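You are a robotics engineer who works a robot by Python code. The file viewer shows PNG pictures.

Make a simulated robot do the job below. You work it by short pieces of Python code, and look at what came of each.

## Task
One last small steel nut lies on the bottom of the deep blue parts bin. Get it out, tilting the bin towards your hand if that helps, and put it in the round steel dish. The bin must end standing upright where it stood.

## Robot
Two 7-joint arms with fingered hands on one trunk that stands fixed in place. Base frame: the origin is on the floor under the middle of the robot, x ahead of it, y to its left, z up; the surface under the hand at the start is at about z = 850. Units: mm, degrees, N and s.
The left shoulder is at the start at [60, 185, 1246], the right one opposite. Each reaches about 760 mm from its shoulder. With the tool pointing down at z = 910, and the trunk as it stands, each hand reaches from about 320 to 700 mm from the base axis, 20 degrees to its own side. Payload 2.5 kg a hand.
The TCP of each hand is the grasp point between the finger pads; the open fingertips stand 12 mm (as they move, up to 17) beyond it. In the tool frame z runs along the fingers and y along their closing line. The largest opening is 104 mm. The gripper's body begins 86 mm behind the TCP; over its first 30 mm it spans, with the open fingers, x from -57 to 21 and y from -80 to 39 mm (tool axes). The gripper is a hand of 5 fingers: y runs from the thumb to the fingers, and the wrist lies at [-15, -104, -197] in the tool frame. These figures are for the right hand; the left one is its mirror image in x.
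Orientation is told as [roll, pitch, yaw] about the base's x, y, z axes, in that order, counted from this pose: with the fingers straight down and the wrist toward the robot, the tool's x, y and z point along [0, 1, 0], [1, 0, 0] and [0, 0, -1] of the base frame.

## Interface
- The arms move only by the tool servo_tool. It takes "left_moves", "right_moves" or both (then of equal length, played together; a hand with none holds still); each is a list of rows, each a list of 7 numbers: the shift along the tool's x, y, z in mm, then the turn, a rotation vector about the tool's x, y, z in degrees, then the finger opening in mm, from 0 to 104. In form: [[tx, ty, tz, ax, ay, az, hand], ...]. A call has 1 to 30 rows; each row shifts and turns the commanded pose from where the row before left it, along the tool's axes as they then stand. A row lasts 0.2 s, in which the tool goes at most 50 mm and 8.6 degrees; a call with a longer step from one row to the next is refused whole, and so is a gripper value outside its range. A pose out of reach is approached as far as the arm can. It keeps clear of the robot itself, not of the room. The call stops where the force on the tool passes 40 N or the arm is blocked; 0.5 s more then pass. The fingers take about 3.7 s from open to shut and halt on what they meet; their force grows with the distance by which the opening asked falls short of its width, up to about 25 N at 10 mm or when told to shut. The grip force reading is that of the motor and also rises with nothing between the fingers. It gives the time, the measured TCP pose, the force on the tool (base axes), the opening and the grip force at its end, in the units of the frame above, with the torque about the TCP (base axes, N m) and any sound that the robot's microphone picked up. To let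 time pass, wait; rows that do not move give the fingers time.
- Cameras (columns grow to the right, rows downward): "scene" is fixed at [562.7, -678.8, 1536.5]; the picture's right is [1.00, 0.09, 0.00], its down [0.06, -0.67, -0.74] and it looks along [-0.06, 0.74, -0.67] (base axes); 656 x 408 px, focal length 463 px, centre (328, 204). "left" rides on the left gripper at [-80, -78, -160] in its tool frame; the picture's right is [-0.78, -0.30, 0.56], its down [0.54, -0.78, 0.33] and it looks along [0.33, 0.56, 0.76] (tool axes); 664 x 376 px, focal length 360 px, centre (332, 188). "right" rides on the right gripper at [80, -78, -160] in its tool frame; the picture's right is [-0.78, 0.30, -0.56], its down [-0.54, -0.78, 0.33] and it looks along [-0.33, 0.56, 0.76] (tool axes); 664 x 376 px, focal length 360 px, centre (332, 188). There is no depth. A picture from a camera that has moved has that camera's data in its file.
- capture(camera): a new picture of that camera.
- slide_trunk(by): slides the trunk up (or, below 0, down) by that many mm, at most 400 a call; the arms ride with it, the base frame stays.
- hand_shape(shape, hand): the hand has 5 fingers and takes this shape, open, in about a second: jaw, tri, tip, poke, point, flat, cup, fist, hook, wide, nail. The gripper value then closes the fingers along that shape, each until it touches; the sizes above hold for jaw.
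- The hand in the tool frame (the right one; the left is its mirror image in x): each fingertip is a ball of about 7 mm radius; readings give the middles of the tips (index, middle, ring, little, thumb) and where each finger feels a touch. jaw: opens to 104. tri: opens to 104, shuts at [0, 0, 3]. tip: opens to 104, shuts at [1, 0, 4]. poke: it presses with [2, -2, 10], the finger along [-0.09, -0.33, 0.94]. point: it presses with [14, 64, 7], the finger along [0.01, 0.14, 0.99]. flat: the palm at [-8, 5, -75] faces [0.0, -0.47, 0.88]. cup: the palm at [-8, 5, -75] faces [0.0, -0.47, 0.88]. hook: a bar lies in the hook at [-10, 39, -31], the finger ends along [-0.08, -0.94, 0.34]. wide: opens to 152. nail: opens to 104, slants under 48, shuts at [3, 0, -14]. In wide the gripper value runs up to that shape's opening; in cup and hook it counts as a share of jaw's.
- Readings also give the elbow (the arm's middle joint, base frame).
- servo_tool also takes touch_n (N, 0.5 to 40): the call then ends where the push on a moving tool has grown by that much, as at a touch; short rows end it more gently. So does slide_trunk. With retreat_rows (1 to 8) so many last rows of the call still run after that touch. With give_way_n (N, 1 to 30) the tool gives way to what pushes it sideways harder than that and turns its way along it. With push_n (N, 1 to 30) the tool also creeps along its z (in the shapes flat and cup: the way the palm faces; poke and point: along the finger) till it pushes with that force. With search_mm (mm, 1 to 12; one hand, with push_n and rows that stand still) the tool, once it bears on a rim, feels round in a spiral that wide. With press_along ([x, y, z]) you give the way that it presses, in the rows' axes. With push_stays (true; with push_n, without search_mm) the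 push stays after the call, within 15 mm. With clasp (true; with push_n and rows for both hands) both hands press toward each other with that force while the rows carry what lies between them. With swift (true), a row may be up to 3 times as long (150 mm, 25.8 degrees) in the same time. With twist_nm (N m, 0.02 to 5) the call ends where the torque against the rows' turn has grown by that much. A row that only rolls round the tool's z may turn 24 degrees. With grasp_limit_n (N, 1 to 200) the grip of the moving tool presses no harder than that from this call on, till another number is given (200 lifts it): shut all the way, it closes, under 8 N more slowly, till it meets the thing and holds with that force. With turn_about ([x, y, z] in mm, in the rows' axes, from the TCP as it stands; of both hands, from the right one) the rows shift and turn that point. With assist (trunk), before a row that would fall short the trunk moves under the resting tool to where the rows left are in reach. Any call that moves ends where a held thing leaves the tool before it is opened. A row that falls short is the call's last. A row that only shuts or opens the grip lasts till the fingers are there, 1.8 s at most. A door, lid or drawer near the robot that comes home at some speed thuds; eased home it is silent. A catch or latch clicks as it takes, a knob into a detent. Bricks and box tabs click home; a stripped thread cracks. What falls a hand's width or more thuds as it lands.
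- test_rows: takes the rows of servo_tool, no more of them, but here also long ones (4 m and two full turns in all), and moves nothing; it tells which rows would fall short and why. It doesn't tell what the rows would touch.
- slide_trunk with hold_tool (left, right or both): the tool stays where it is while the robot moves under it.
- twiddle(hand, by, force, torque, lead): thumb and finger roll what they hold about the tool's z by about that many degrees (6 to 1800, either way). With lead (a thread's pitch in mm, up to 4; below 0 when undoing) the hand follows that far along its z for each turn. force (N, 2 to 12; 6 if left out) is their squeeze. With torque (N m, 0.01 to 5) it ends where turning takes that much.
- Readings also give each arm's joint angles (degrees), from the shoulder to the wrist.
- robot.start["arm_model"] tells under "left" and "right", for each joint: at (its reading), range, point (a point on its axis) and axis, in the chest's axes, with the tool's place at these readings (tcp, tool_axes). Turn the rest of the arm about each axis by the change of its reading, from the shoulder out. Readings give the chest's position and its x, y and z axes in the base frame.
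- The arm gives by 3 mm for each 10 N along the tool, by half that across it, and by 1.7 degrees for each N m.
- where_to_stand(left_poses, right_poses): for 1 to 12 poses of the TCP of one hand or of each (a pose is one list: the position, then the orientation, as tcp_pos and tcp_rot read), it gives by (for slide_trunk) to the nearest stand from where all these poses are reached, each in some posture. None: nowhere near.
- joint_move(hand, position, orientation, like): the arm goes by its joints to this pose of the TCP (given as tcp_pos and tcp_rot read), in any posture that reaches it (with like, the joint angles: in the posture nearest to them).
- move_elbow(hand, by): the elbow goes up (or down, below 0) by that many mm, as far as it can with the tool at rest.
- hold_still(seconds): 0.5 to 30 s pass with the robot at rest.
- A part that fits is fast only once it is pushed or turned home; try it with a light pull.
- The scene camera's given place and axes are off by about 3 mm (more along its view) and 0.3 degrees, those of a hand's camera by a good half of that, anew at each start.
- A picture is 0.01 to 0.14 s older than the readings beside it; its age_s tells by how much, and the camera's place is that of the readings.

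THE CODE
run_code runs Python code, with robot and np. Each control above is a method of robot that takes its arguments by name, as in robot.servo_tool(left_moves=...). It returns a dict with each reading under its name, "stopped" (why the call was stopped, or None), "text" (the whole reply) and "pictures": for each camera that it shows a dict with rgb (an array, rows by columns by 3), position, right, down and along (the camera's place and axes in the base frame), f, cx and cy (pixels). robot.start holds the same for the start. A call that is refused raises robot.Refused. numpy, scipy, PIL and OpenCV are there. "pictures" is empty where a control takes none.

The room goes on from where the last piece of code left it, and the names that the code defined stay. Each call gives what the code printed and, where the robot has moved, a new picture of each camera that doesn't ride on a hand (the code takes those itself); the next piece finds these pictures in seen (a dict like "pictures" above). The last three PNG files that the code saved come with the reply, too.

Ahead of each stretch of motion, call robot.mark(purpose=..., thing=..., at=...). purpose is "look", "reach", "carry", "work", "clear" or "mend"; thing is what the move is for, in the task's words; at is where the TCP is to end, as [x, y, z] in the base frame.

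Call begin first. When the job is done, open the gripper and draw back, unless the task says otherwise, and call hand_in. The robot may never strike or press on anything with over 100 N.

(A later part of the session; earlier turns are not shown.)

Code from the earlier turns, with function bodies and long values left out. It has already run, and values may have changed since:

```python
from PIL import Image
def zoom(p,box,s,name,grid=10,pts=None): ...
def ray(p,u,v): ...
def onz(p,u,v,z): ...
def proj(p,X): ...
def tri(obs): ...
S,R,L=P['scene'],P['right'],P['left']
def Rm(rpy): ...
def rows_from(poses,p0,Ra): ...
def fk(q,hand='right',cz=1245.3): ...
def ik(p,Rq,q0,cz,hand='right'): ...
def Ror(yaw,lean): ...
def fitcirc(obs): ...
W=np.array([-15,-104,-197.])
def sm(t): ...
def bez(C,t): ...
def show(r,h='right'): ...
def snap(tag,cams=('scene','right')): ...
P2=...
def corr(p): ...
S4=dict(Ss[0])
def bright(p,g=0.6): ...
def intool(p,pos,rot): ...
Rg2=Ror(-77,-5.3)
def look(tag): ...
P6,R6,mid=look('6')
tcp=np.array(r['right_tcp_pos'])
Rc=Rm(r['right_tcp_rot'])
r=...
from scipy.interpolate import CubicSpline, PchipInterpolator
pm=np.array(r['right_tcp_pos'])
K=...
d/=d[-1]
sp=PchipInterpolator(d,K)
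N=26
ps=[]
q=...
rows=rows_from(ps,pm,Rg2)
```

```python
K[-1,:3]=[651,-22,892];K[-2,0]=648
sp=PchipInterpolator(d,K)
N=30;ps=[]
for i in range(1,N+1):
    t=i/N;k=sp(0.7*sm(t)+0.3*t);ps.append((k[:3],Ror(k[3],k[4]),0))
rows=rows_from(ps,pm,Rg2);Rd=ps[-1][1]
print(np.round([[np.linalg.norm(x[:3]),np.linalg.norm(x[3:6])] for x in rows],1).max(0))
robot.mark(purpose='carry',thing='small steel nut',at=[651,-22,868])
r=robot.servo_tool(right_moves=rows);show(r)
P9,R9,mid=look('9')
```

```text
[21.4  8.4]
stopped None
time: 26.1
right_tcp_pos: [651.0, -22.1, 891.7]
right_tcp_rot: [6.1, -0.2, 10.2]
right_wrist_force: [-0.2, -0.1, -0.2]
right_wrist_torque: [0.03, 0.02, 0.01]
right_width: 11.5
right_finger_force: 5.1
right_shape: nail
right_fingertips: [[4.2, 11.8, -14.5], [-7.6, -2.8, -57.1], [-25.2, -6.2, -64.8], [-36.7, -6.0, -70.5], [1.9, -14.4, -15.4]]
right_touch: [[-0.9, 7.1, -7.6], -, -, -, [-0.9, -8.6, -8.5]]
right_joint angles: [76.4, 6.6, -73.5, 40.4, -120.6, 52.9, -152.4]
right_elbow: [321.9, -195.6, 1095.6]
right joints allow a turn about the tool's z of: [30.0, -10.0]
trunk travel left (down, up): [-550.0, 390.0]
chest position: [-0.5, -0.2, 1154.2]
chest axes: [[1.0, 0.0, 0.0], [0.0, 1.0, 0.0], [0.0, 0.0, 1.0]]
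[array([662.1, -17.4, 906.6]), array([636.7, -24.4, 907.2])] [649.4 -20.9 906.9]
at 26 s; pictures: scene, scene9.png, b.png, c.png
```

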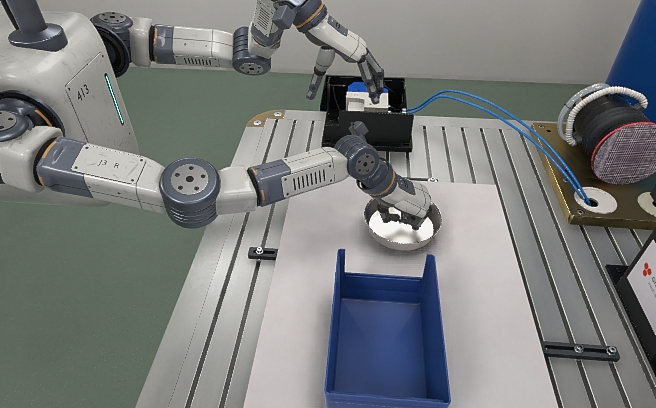

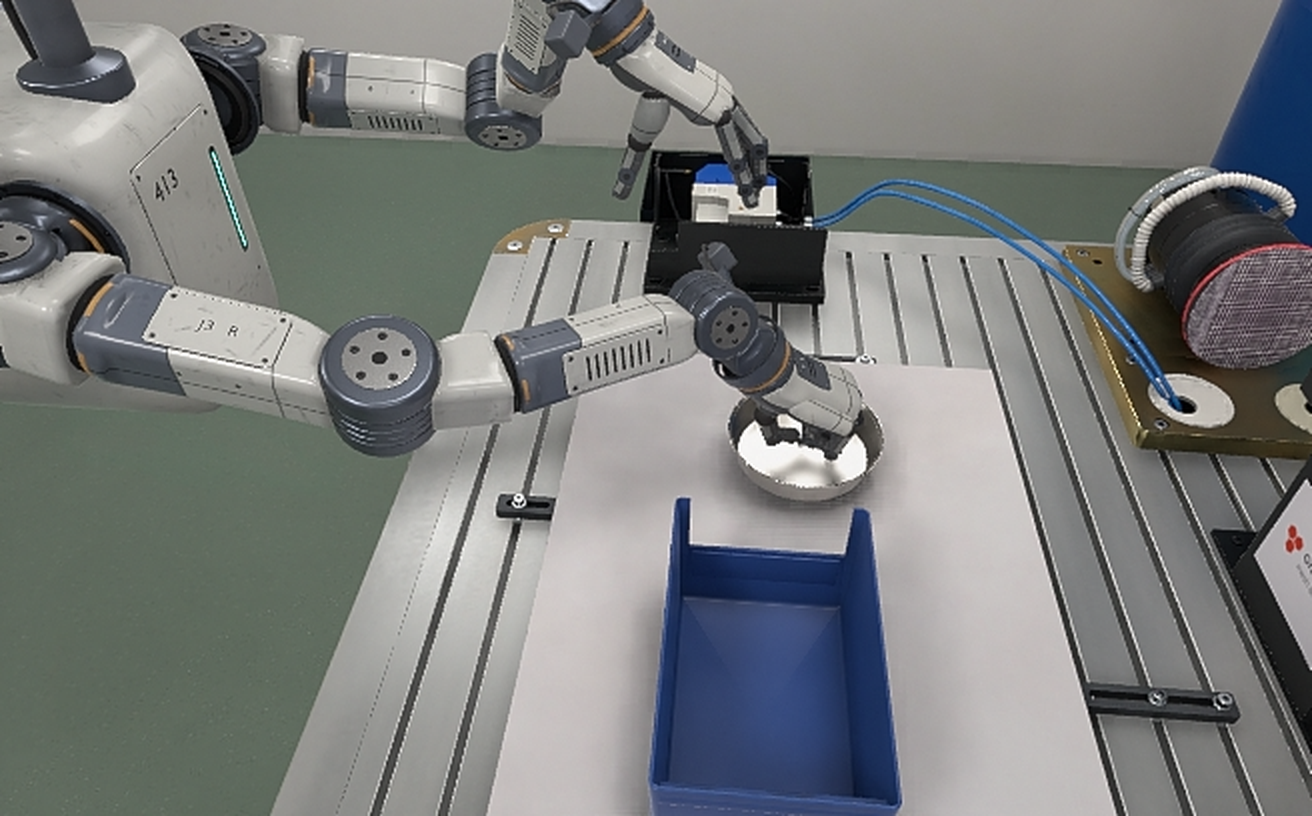

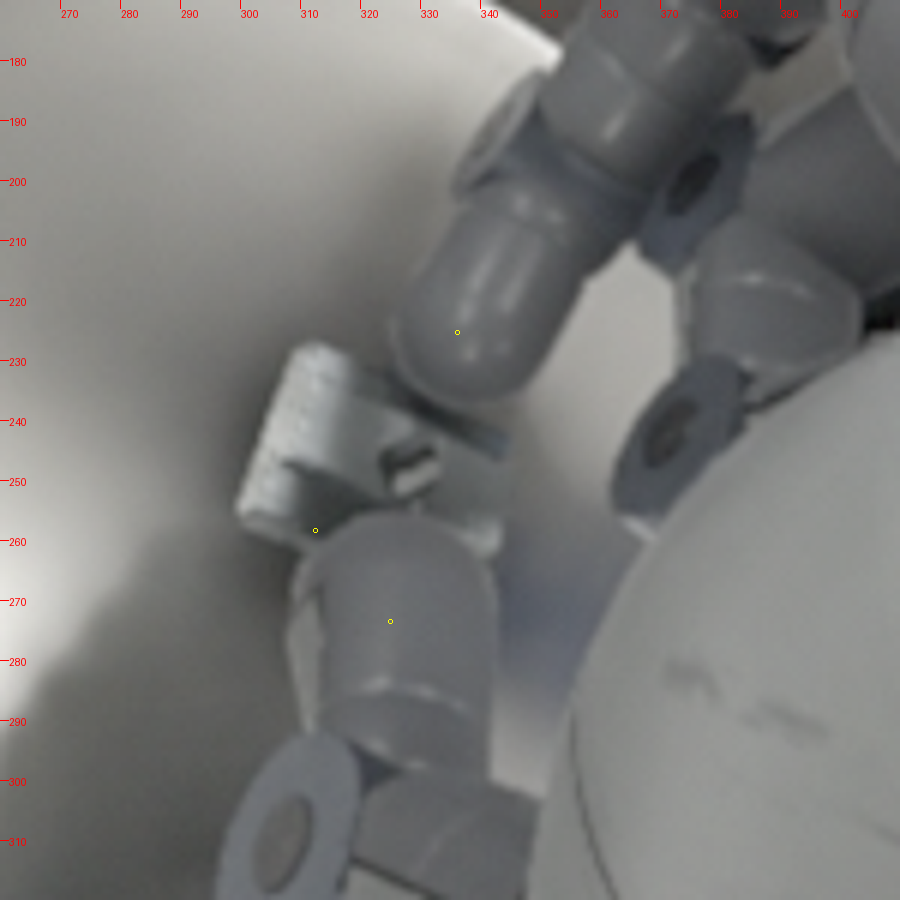

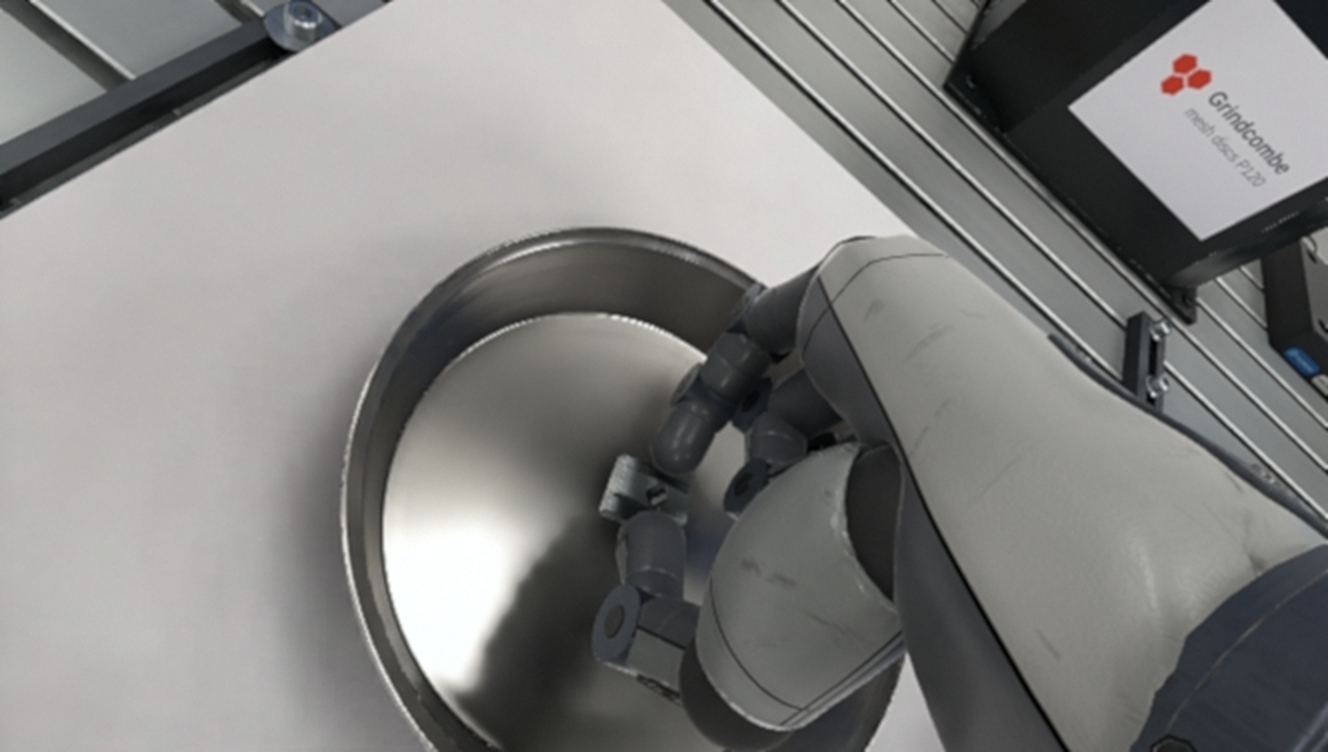

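```python
pm=np.array(r['right_tcp_pos'])
zs=[887,882,878,875,872,870,868,866,864,862]
r=robot.servo_tool(right_moves=rows_from([([pm[0],pm[1],z],Rd,0) for z in zs],pm,Rd),touch_n=2);show(r)
P10,R10,mid=look('10')
```

```text
stopped stopped in row 4 (right hand): the force on the tool changed by as much as was asked; the commanded pose now lies on the row's line, as far along as the tool got
time: 27.5
right_tcp_pos: [650.4, -20.9, 879.6]
right_tcp_rot: [6.1, -0.2, 10.1]
right_wrist_force: [0.3, 0.1, 0.5]
right_wrist_torque: [0.02, -0.02, 0.0]
right_width: 12.0
right_finger_force: 5.0
right_shape: nail
right_fingertips: [[2.9, 12.7, -13.7], [-7.6, -2.8, -57.1], [-25.2, -6.2, -64.8], [-36.7, -6.0, -70.5], [1.9, -14.4, -15.4]]
right_touch: [[-0.9, 6.5, -8.1], -, -, -, [-1.2, -8.4, -7.5]]
right_joint angles: [75.3, 6.2, -74.0, 39.5, -120.9, 51.3, -152.4]
right_elbow: [323.1, -194.3, 1090.6]
right joints allow a turn about the tool's z of: [30.0, -10.0]
trunk travel left (down, up): [-550.0, 390.0]
chest position: [-0.5, -0.2, 1154.2]
chest axes: [[1.0, 0.0, 0.0], [0.0, 1.0, 0.0], [0.0, 0.0, 1.0]]
stopped in row 4 (right hand): the force on the tool changed by as much as was asked; the commanded pose now lies on the row's line, as far along as the tool got
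[array([662.6, -17.3, 893.6]), array([636.1, -23.2, 895.1])] [649.4 -20.2 894.3]
at 28 s; pictures: scene, scene10.png, b.png, c.png
```

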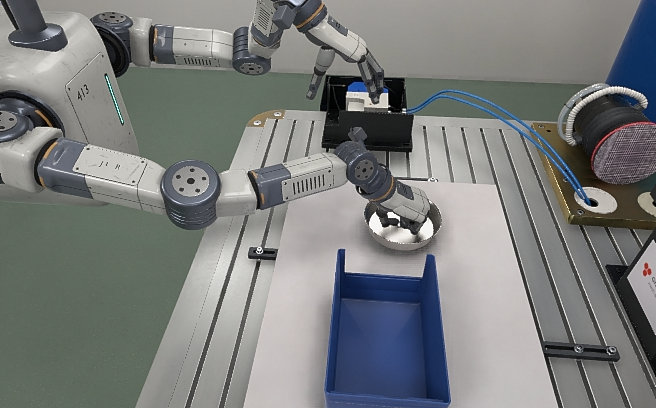

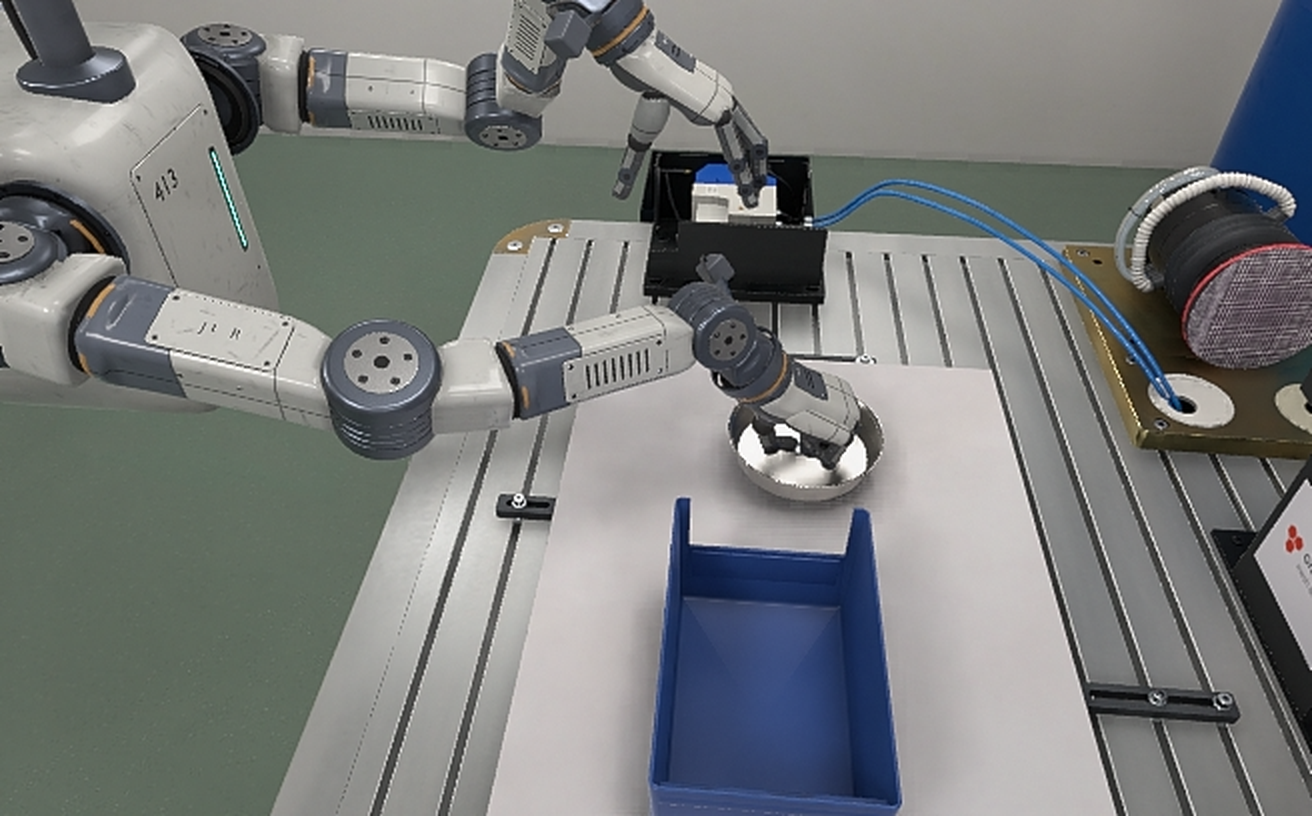

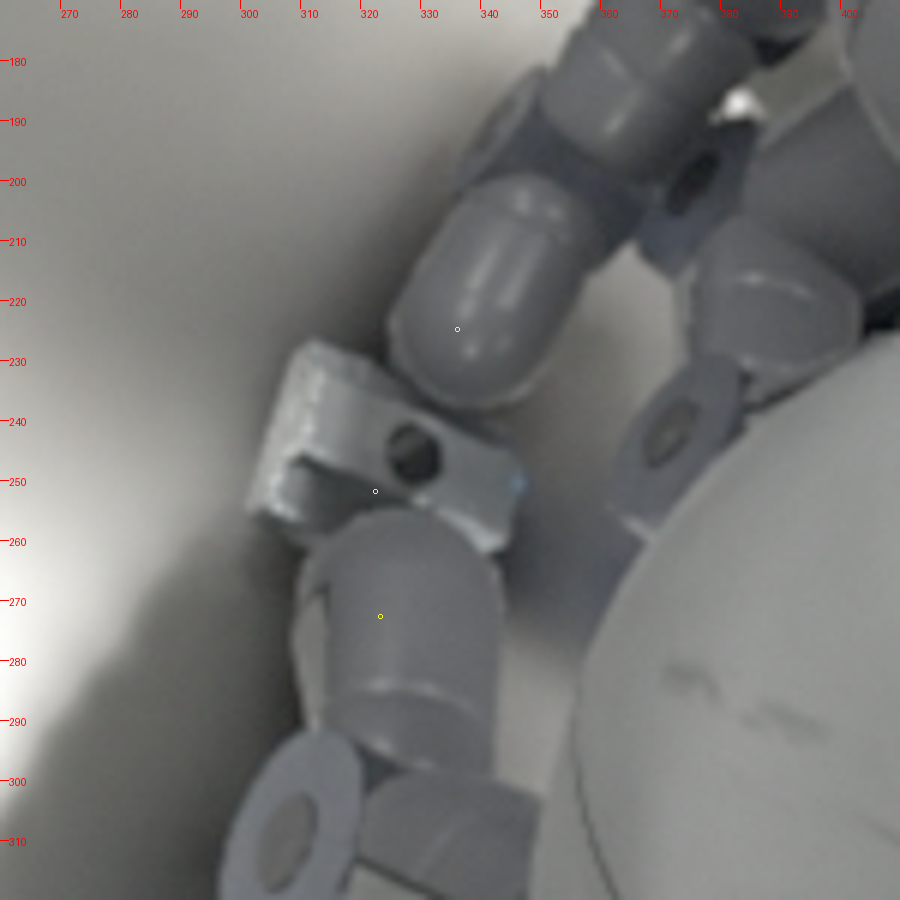

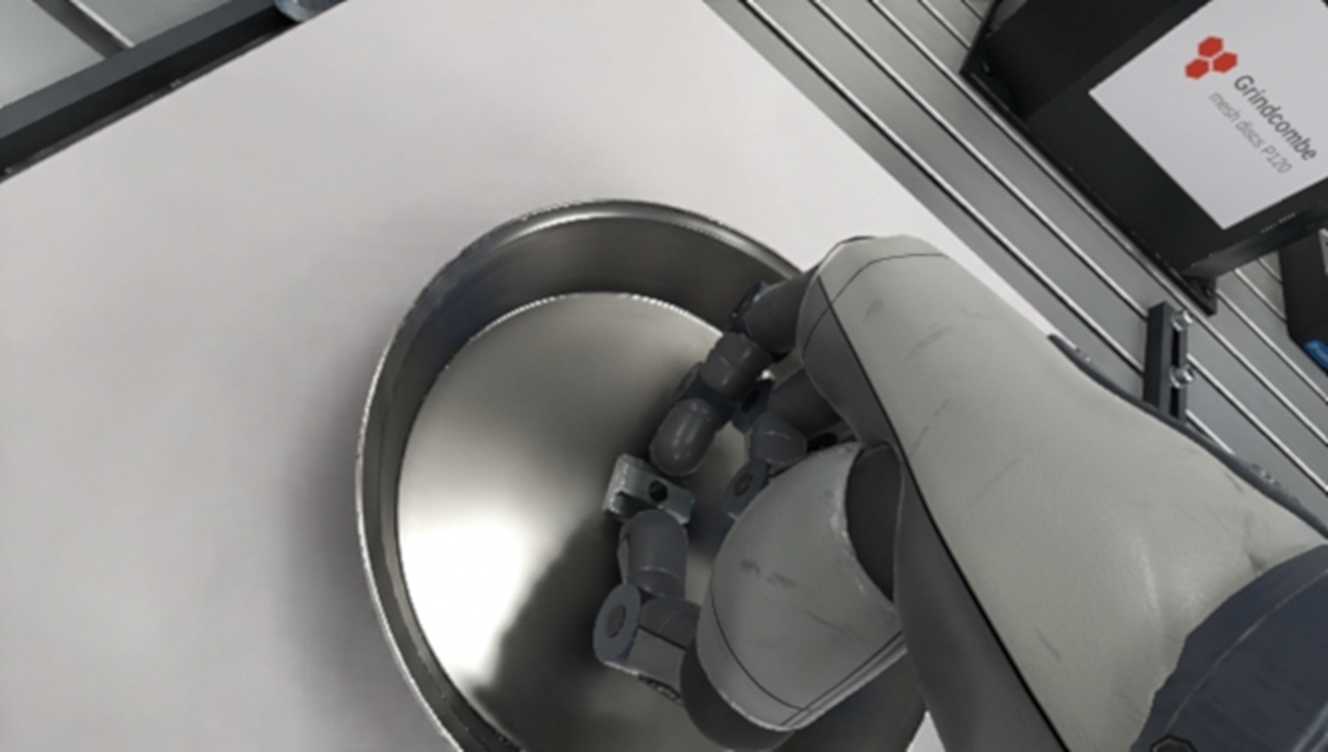

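```python
pm=np.array(r['right_tcp_pos']);pe=np.array([590,-115,1050.])
robot.mark(purpose='clear',thing='small steel nut',at=[float(x) for x in pe])
ps=[(pm,Rd,28)];N=12
for i in range(1,N+1):
    ps.append((bez([pm,pm+[0,0,70],pm+[-15,-45,120],pe],sm(i/N)),Rd,28 if i<5 else 28+5.5*(i-4)))
rows=rows_from(ps,pm,Rd)
tt=robot.test_rows(right_moves=rows)['text'];print(tt)
if tt.startswith('every'):
    r=robot.servo_tool(right_moves=rows);show(r)
PF=snap('f',('scene','right','left'))
dd=np.abs(PF['scene']['rgb'].astype(int)-S['rgb']).max(2)[255:408,315:460]
print('changed px in bin area',(dd>40).sum(),np.argwhere(dd>40).min(0)+[255,315],np.argwhere(dd>40).max(0)+[255,315])
```

```text
every row is in reach
right fingertips at the last pose, as now bent (base frame): [[604.0, -111.0, 1066.0], [590.0, -129.0, 1107.0], [591.0, -147.0, 1113.0], [593.0, -159.0, 1117.0], [577.0, -117.0, 1067.0]]
stopped None
time: 31.2
right_tcp_pos: [591.1, -115.2, 1051.2]
right_tcp_rot: [6.1, -0.2, 10.1]
right_wrist_force: [0.2, -0.8, 0.0]
right_wrist_torque: [0.02, 0.0, 0.04]
right_width: 71.5
right_finger_force: 0.1
right_shape: nail
right_fingertips: [[0.3, 42.4, 3.4], [-8.4, -3.8, -47.8], [-24.9, -6.8, -54.8], [-35.6, -8.4, -62.0], [1.1, -43.4, 3.0]]
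right_joint angles: [88.8, 32.9, -68.0, 75.7, -111.1, 75.6, -147.4]
right_elbow: [295.7, -314.4, 1160.8]
right joints allow a turn about the tool's z of: [80.0, -10.0]
trunk travel left (down, up): [-550.0, 390.0]
chest position: [-0.5, -0.2, 1154.2]
chest axes: [[1.0, 0.0, 0.0], [0.0, 1.0, 0.0], [0.0, 0.0, 1.0]]
changed px in bin area 213 [259 334] [366 403]
at 31 s; pictures: scene, scenef.png, rightf.png, leftf.png
```

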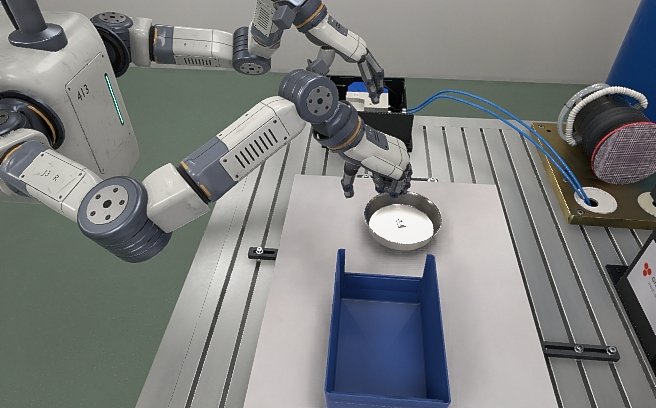

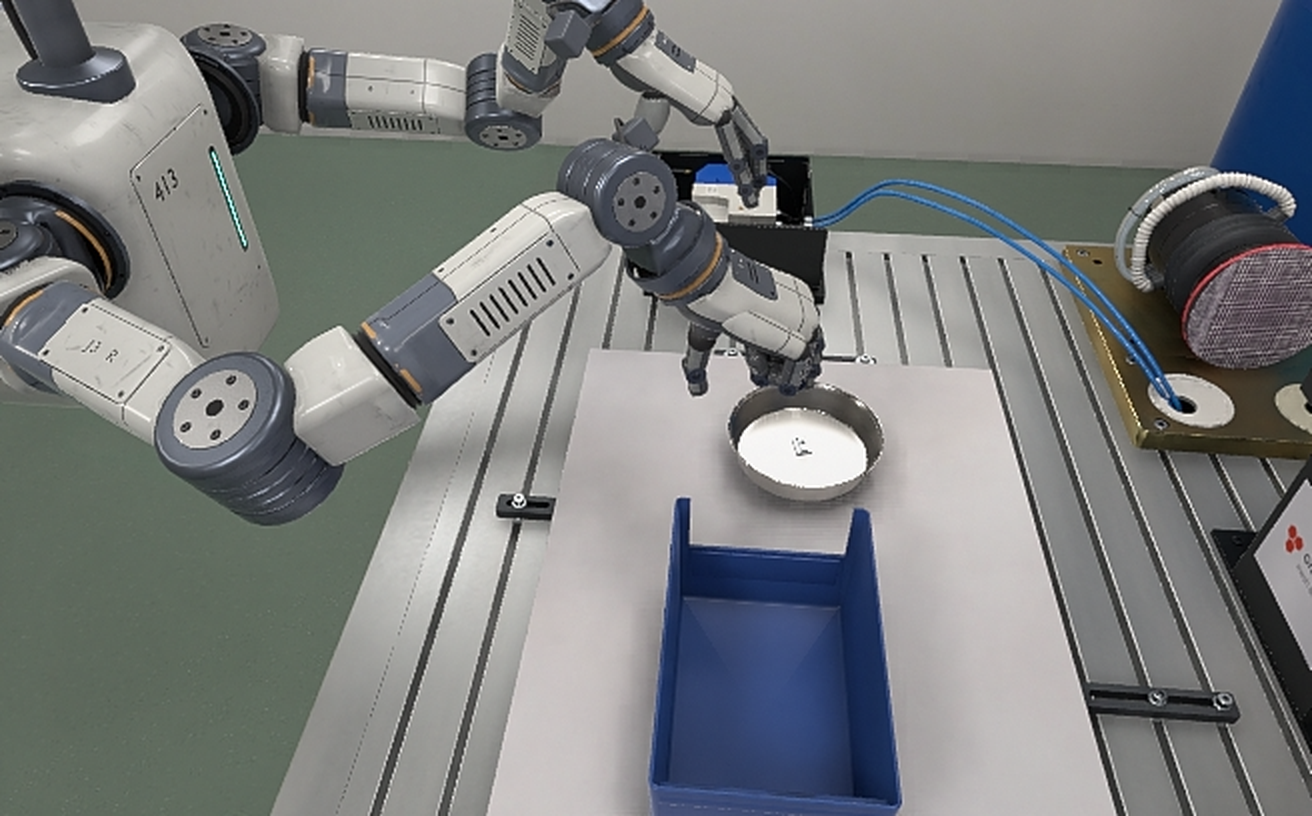

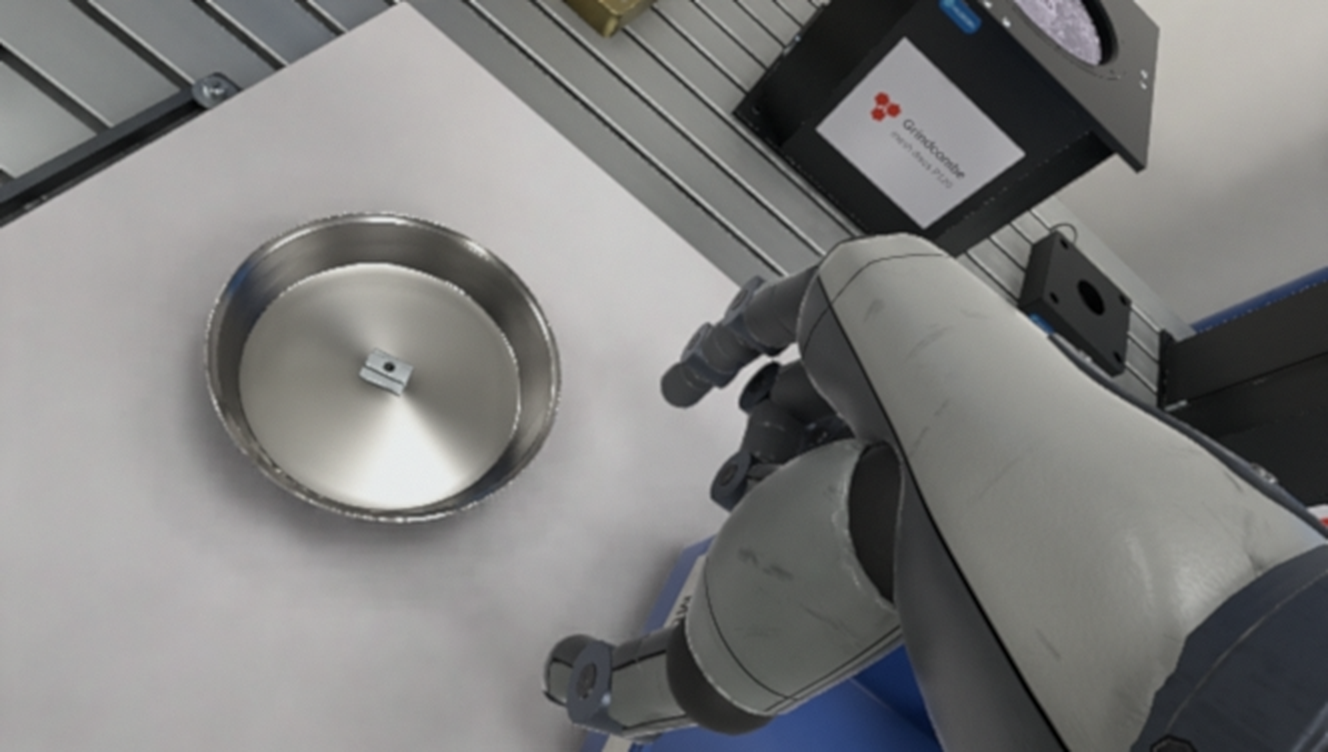

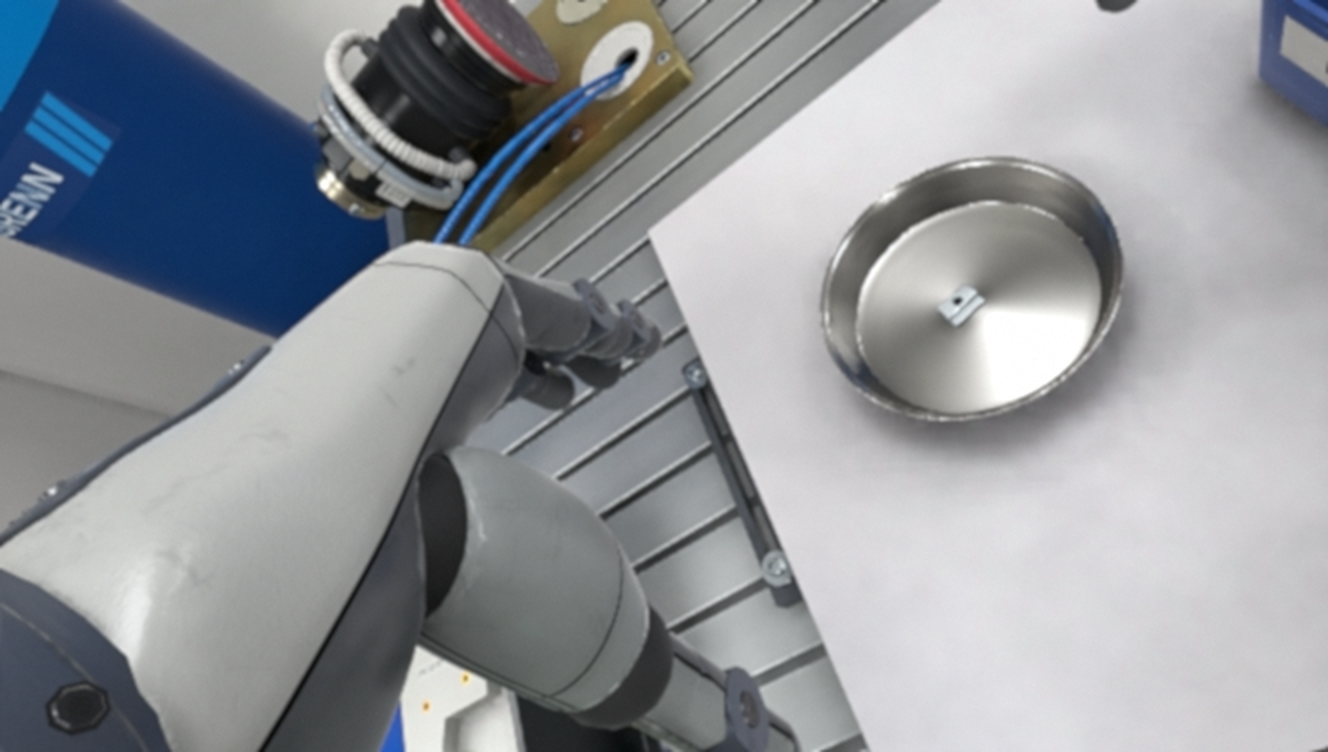

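```python
def edges(p):
    a=p['rgb'].astype(float)[:,:,0];out=[]
    for v0 in (270,330,375):
        for (u0,u1) in ((318,345),(428,456)):
            s=a[v0:v0+15,u0:u1];bg=np.median(s[:,:3] if u0<400 else s[:,-3:])
            out.append(np.clip((bg*.85-s)/(bg*.85-80),0,1).sum(1).mean())
    return np.array(out)
for n,p in (('2',P2['scene']),('3',S4),('9',P9['scene']),('f',PF['scene'])): print(n,np.round(edges(p)-edges(S),2).tolist())
Image.fromarray(np.hstack([S['rgb'][235:,310:470],PF['scene']['rgb'][235:,310:470],np.clip(3*np.abs(PF['scene']['rgb'].astype(int)-S['rgb']),0,255).astype(np.uint8)[235:,310:470]])).resize((1440,519)).save('a.png')
```

```text
2 [-0.01, 0.04, -0.03, -0.0, -0.01, -0.01]
3 [0.01, 0.04, -0.0, 0.01, -0.02, -0.0]
9 [0.02, 0.03, 0.09, 0.01, 0.01, -0.01]
f [0.06, 0.02, 0.08, -0.0, -0.01, 0.0]
at 31 s; pictures: a.png
```

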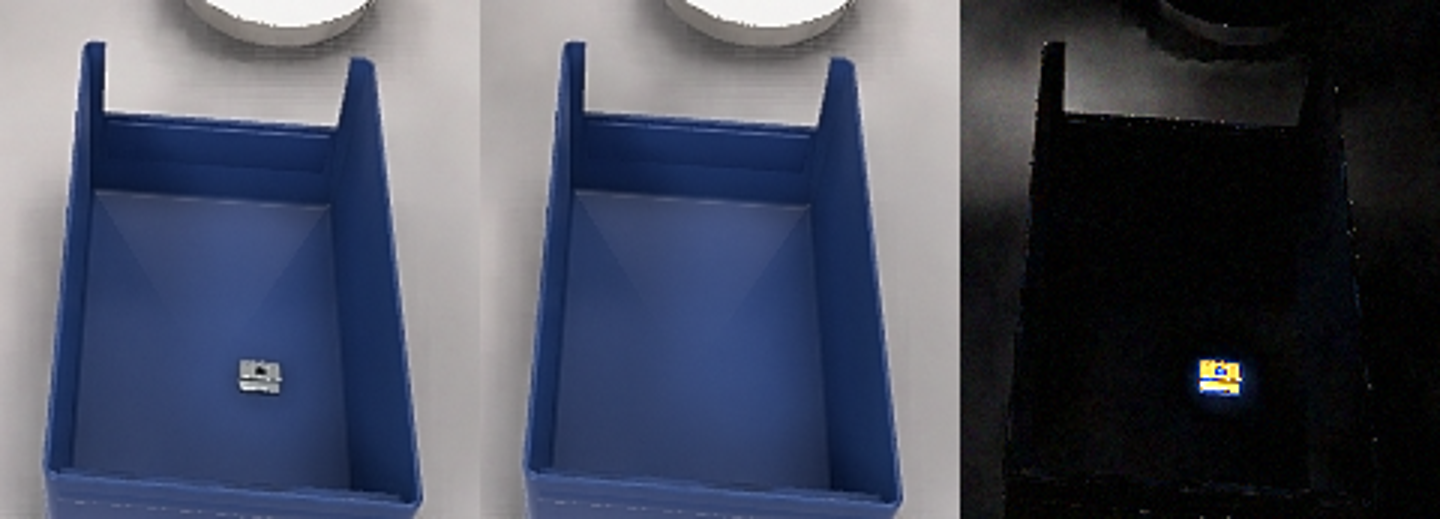

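Request:
hand_in()

```text
Handed in.
```

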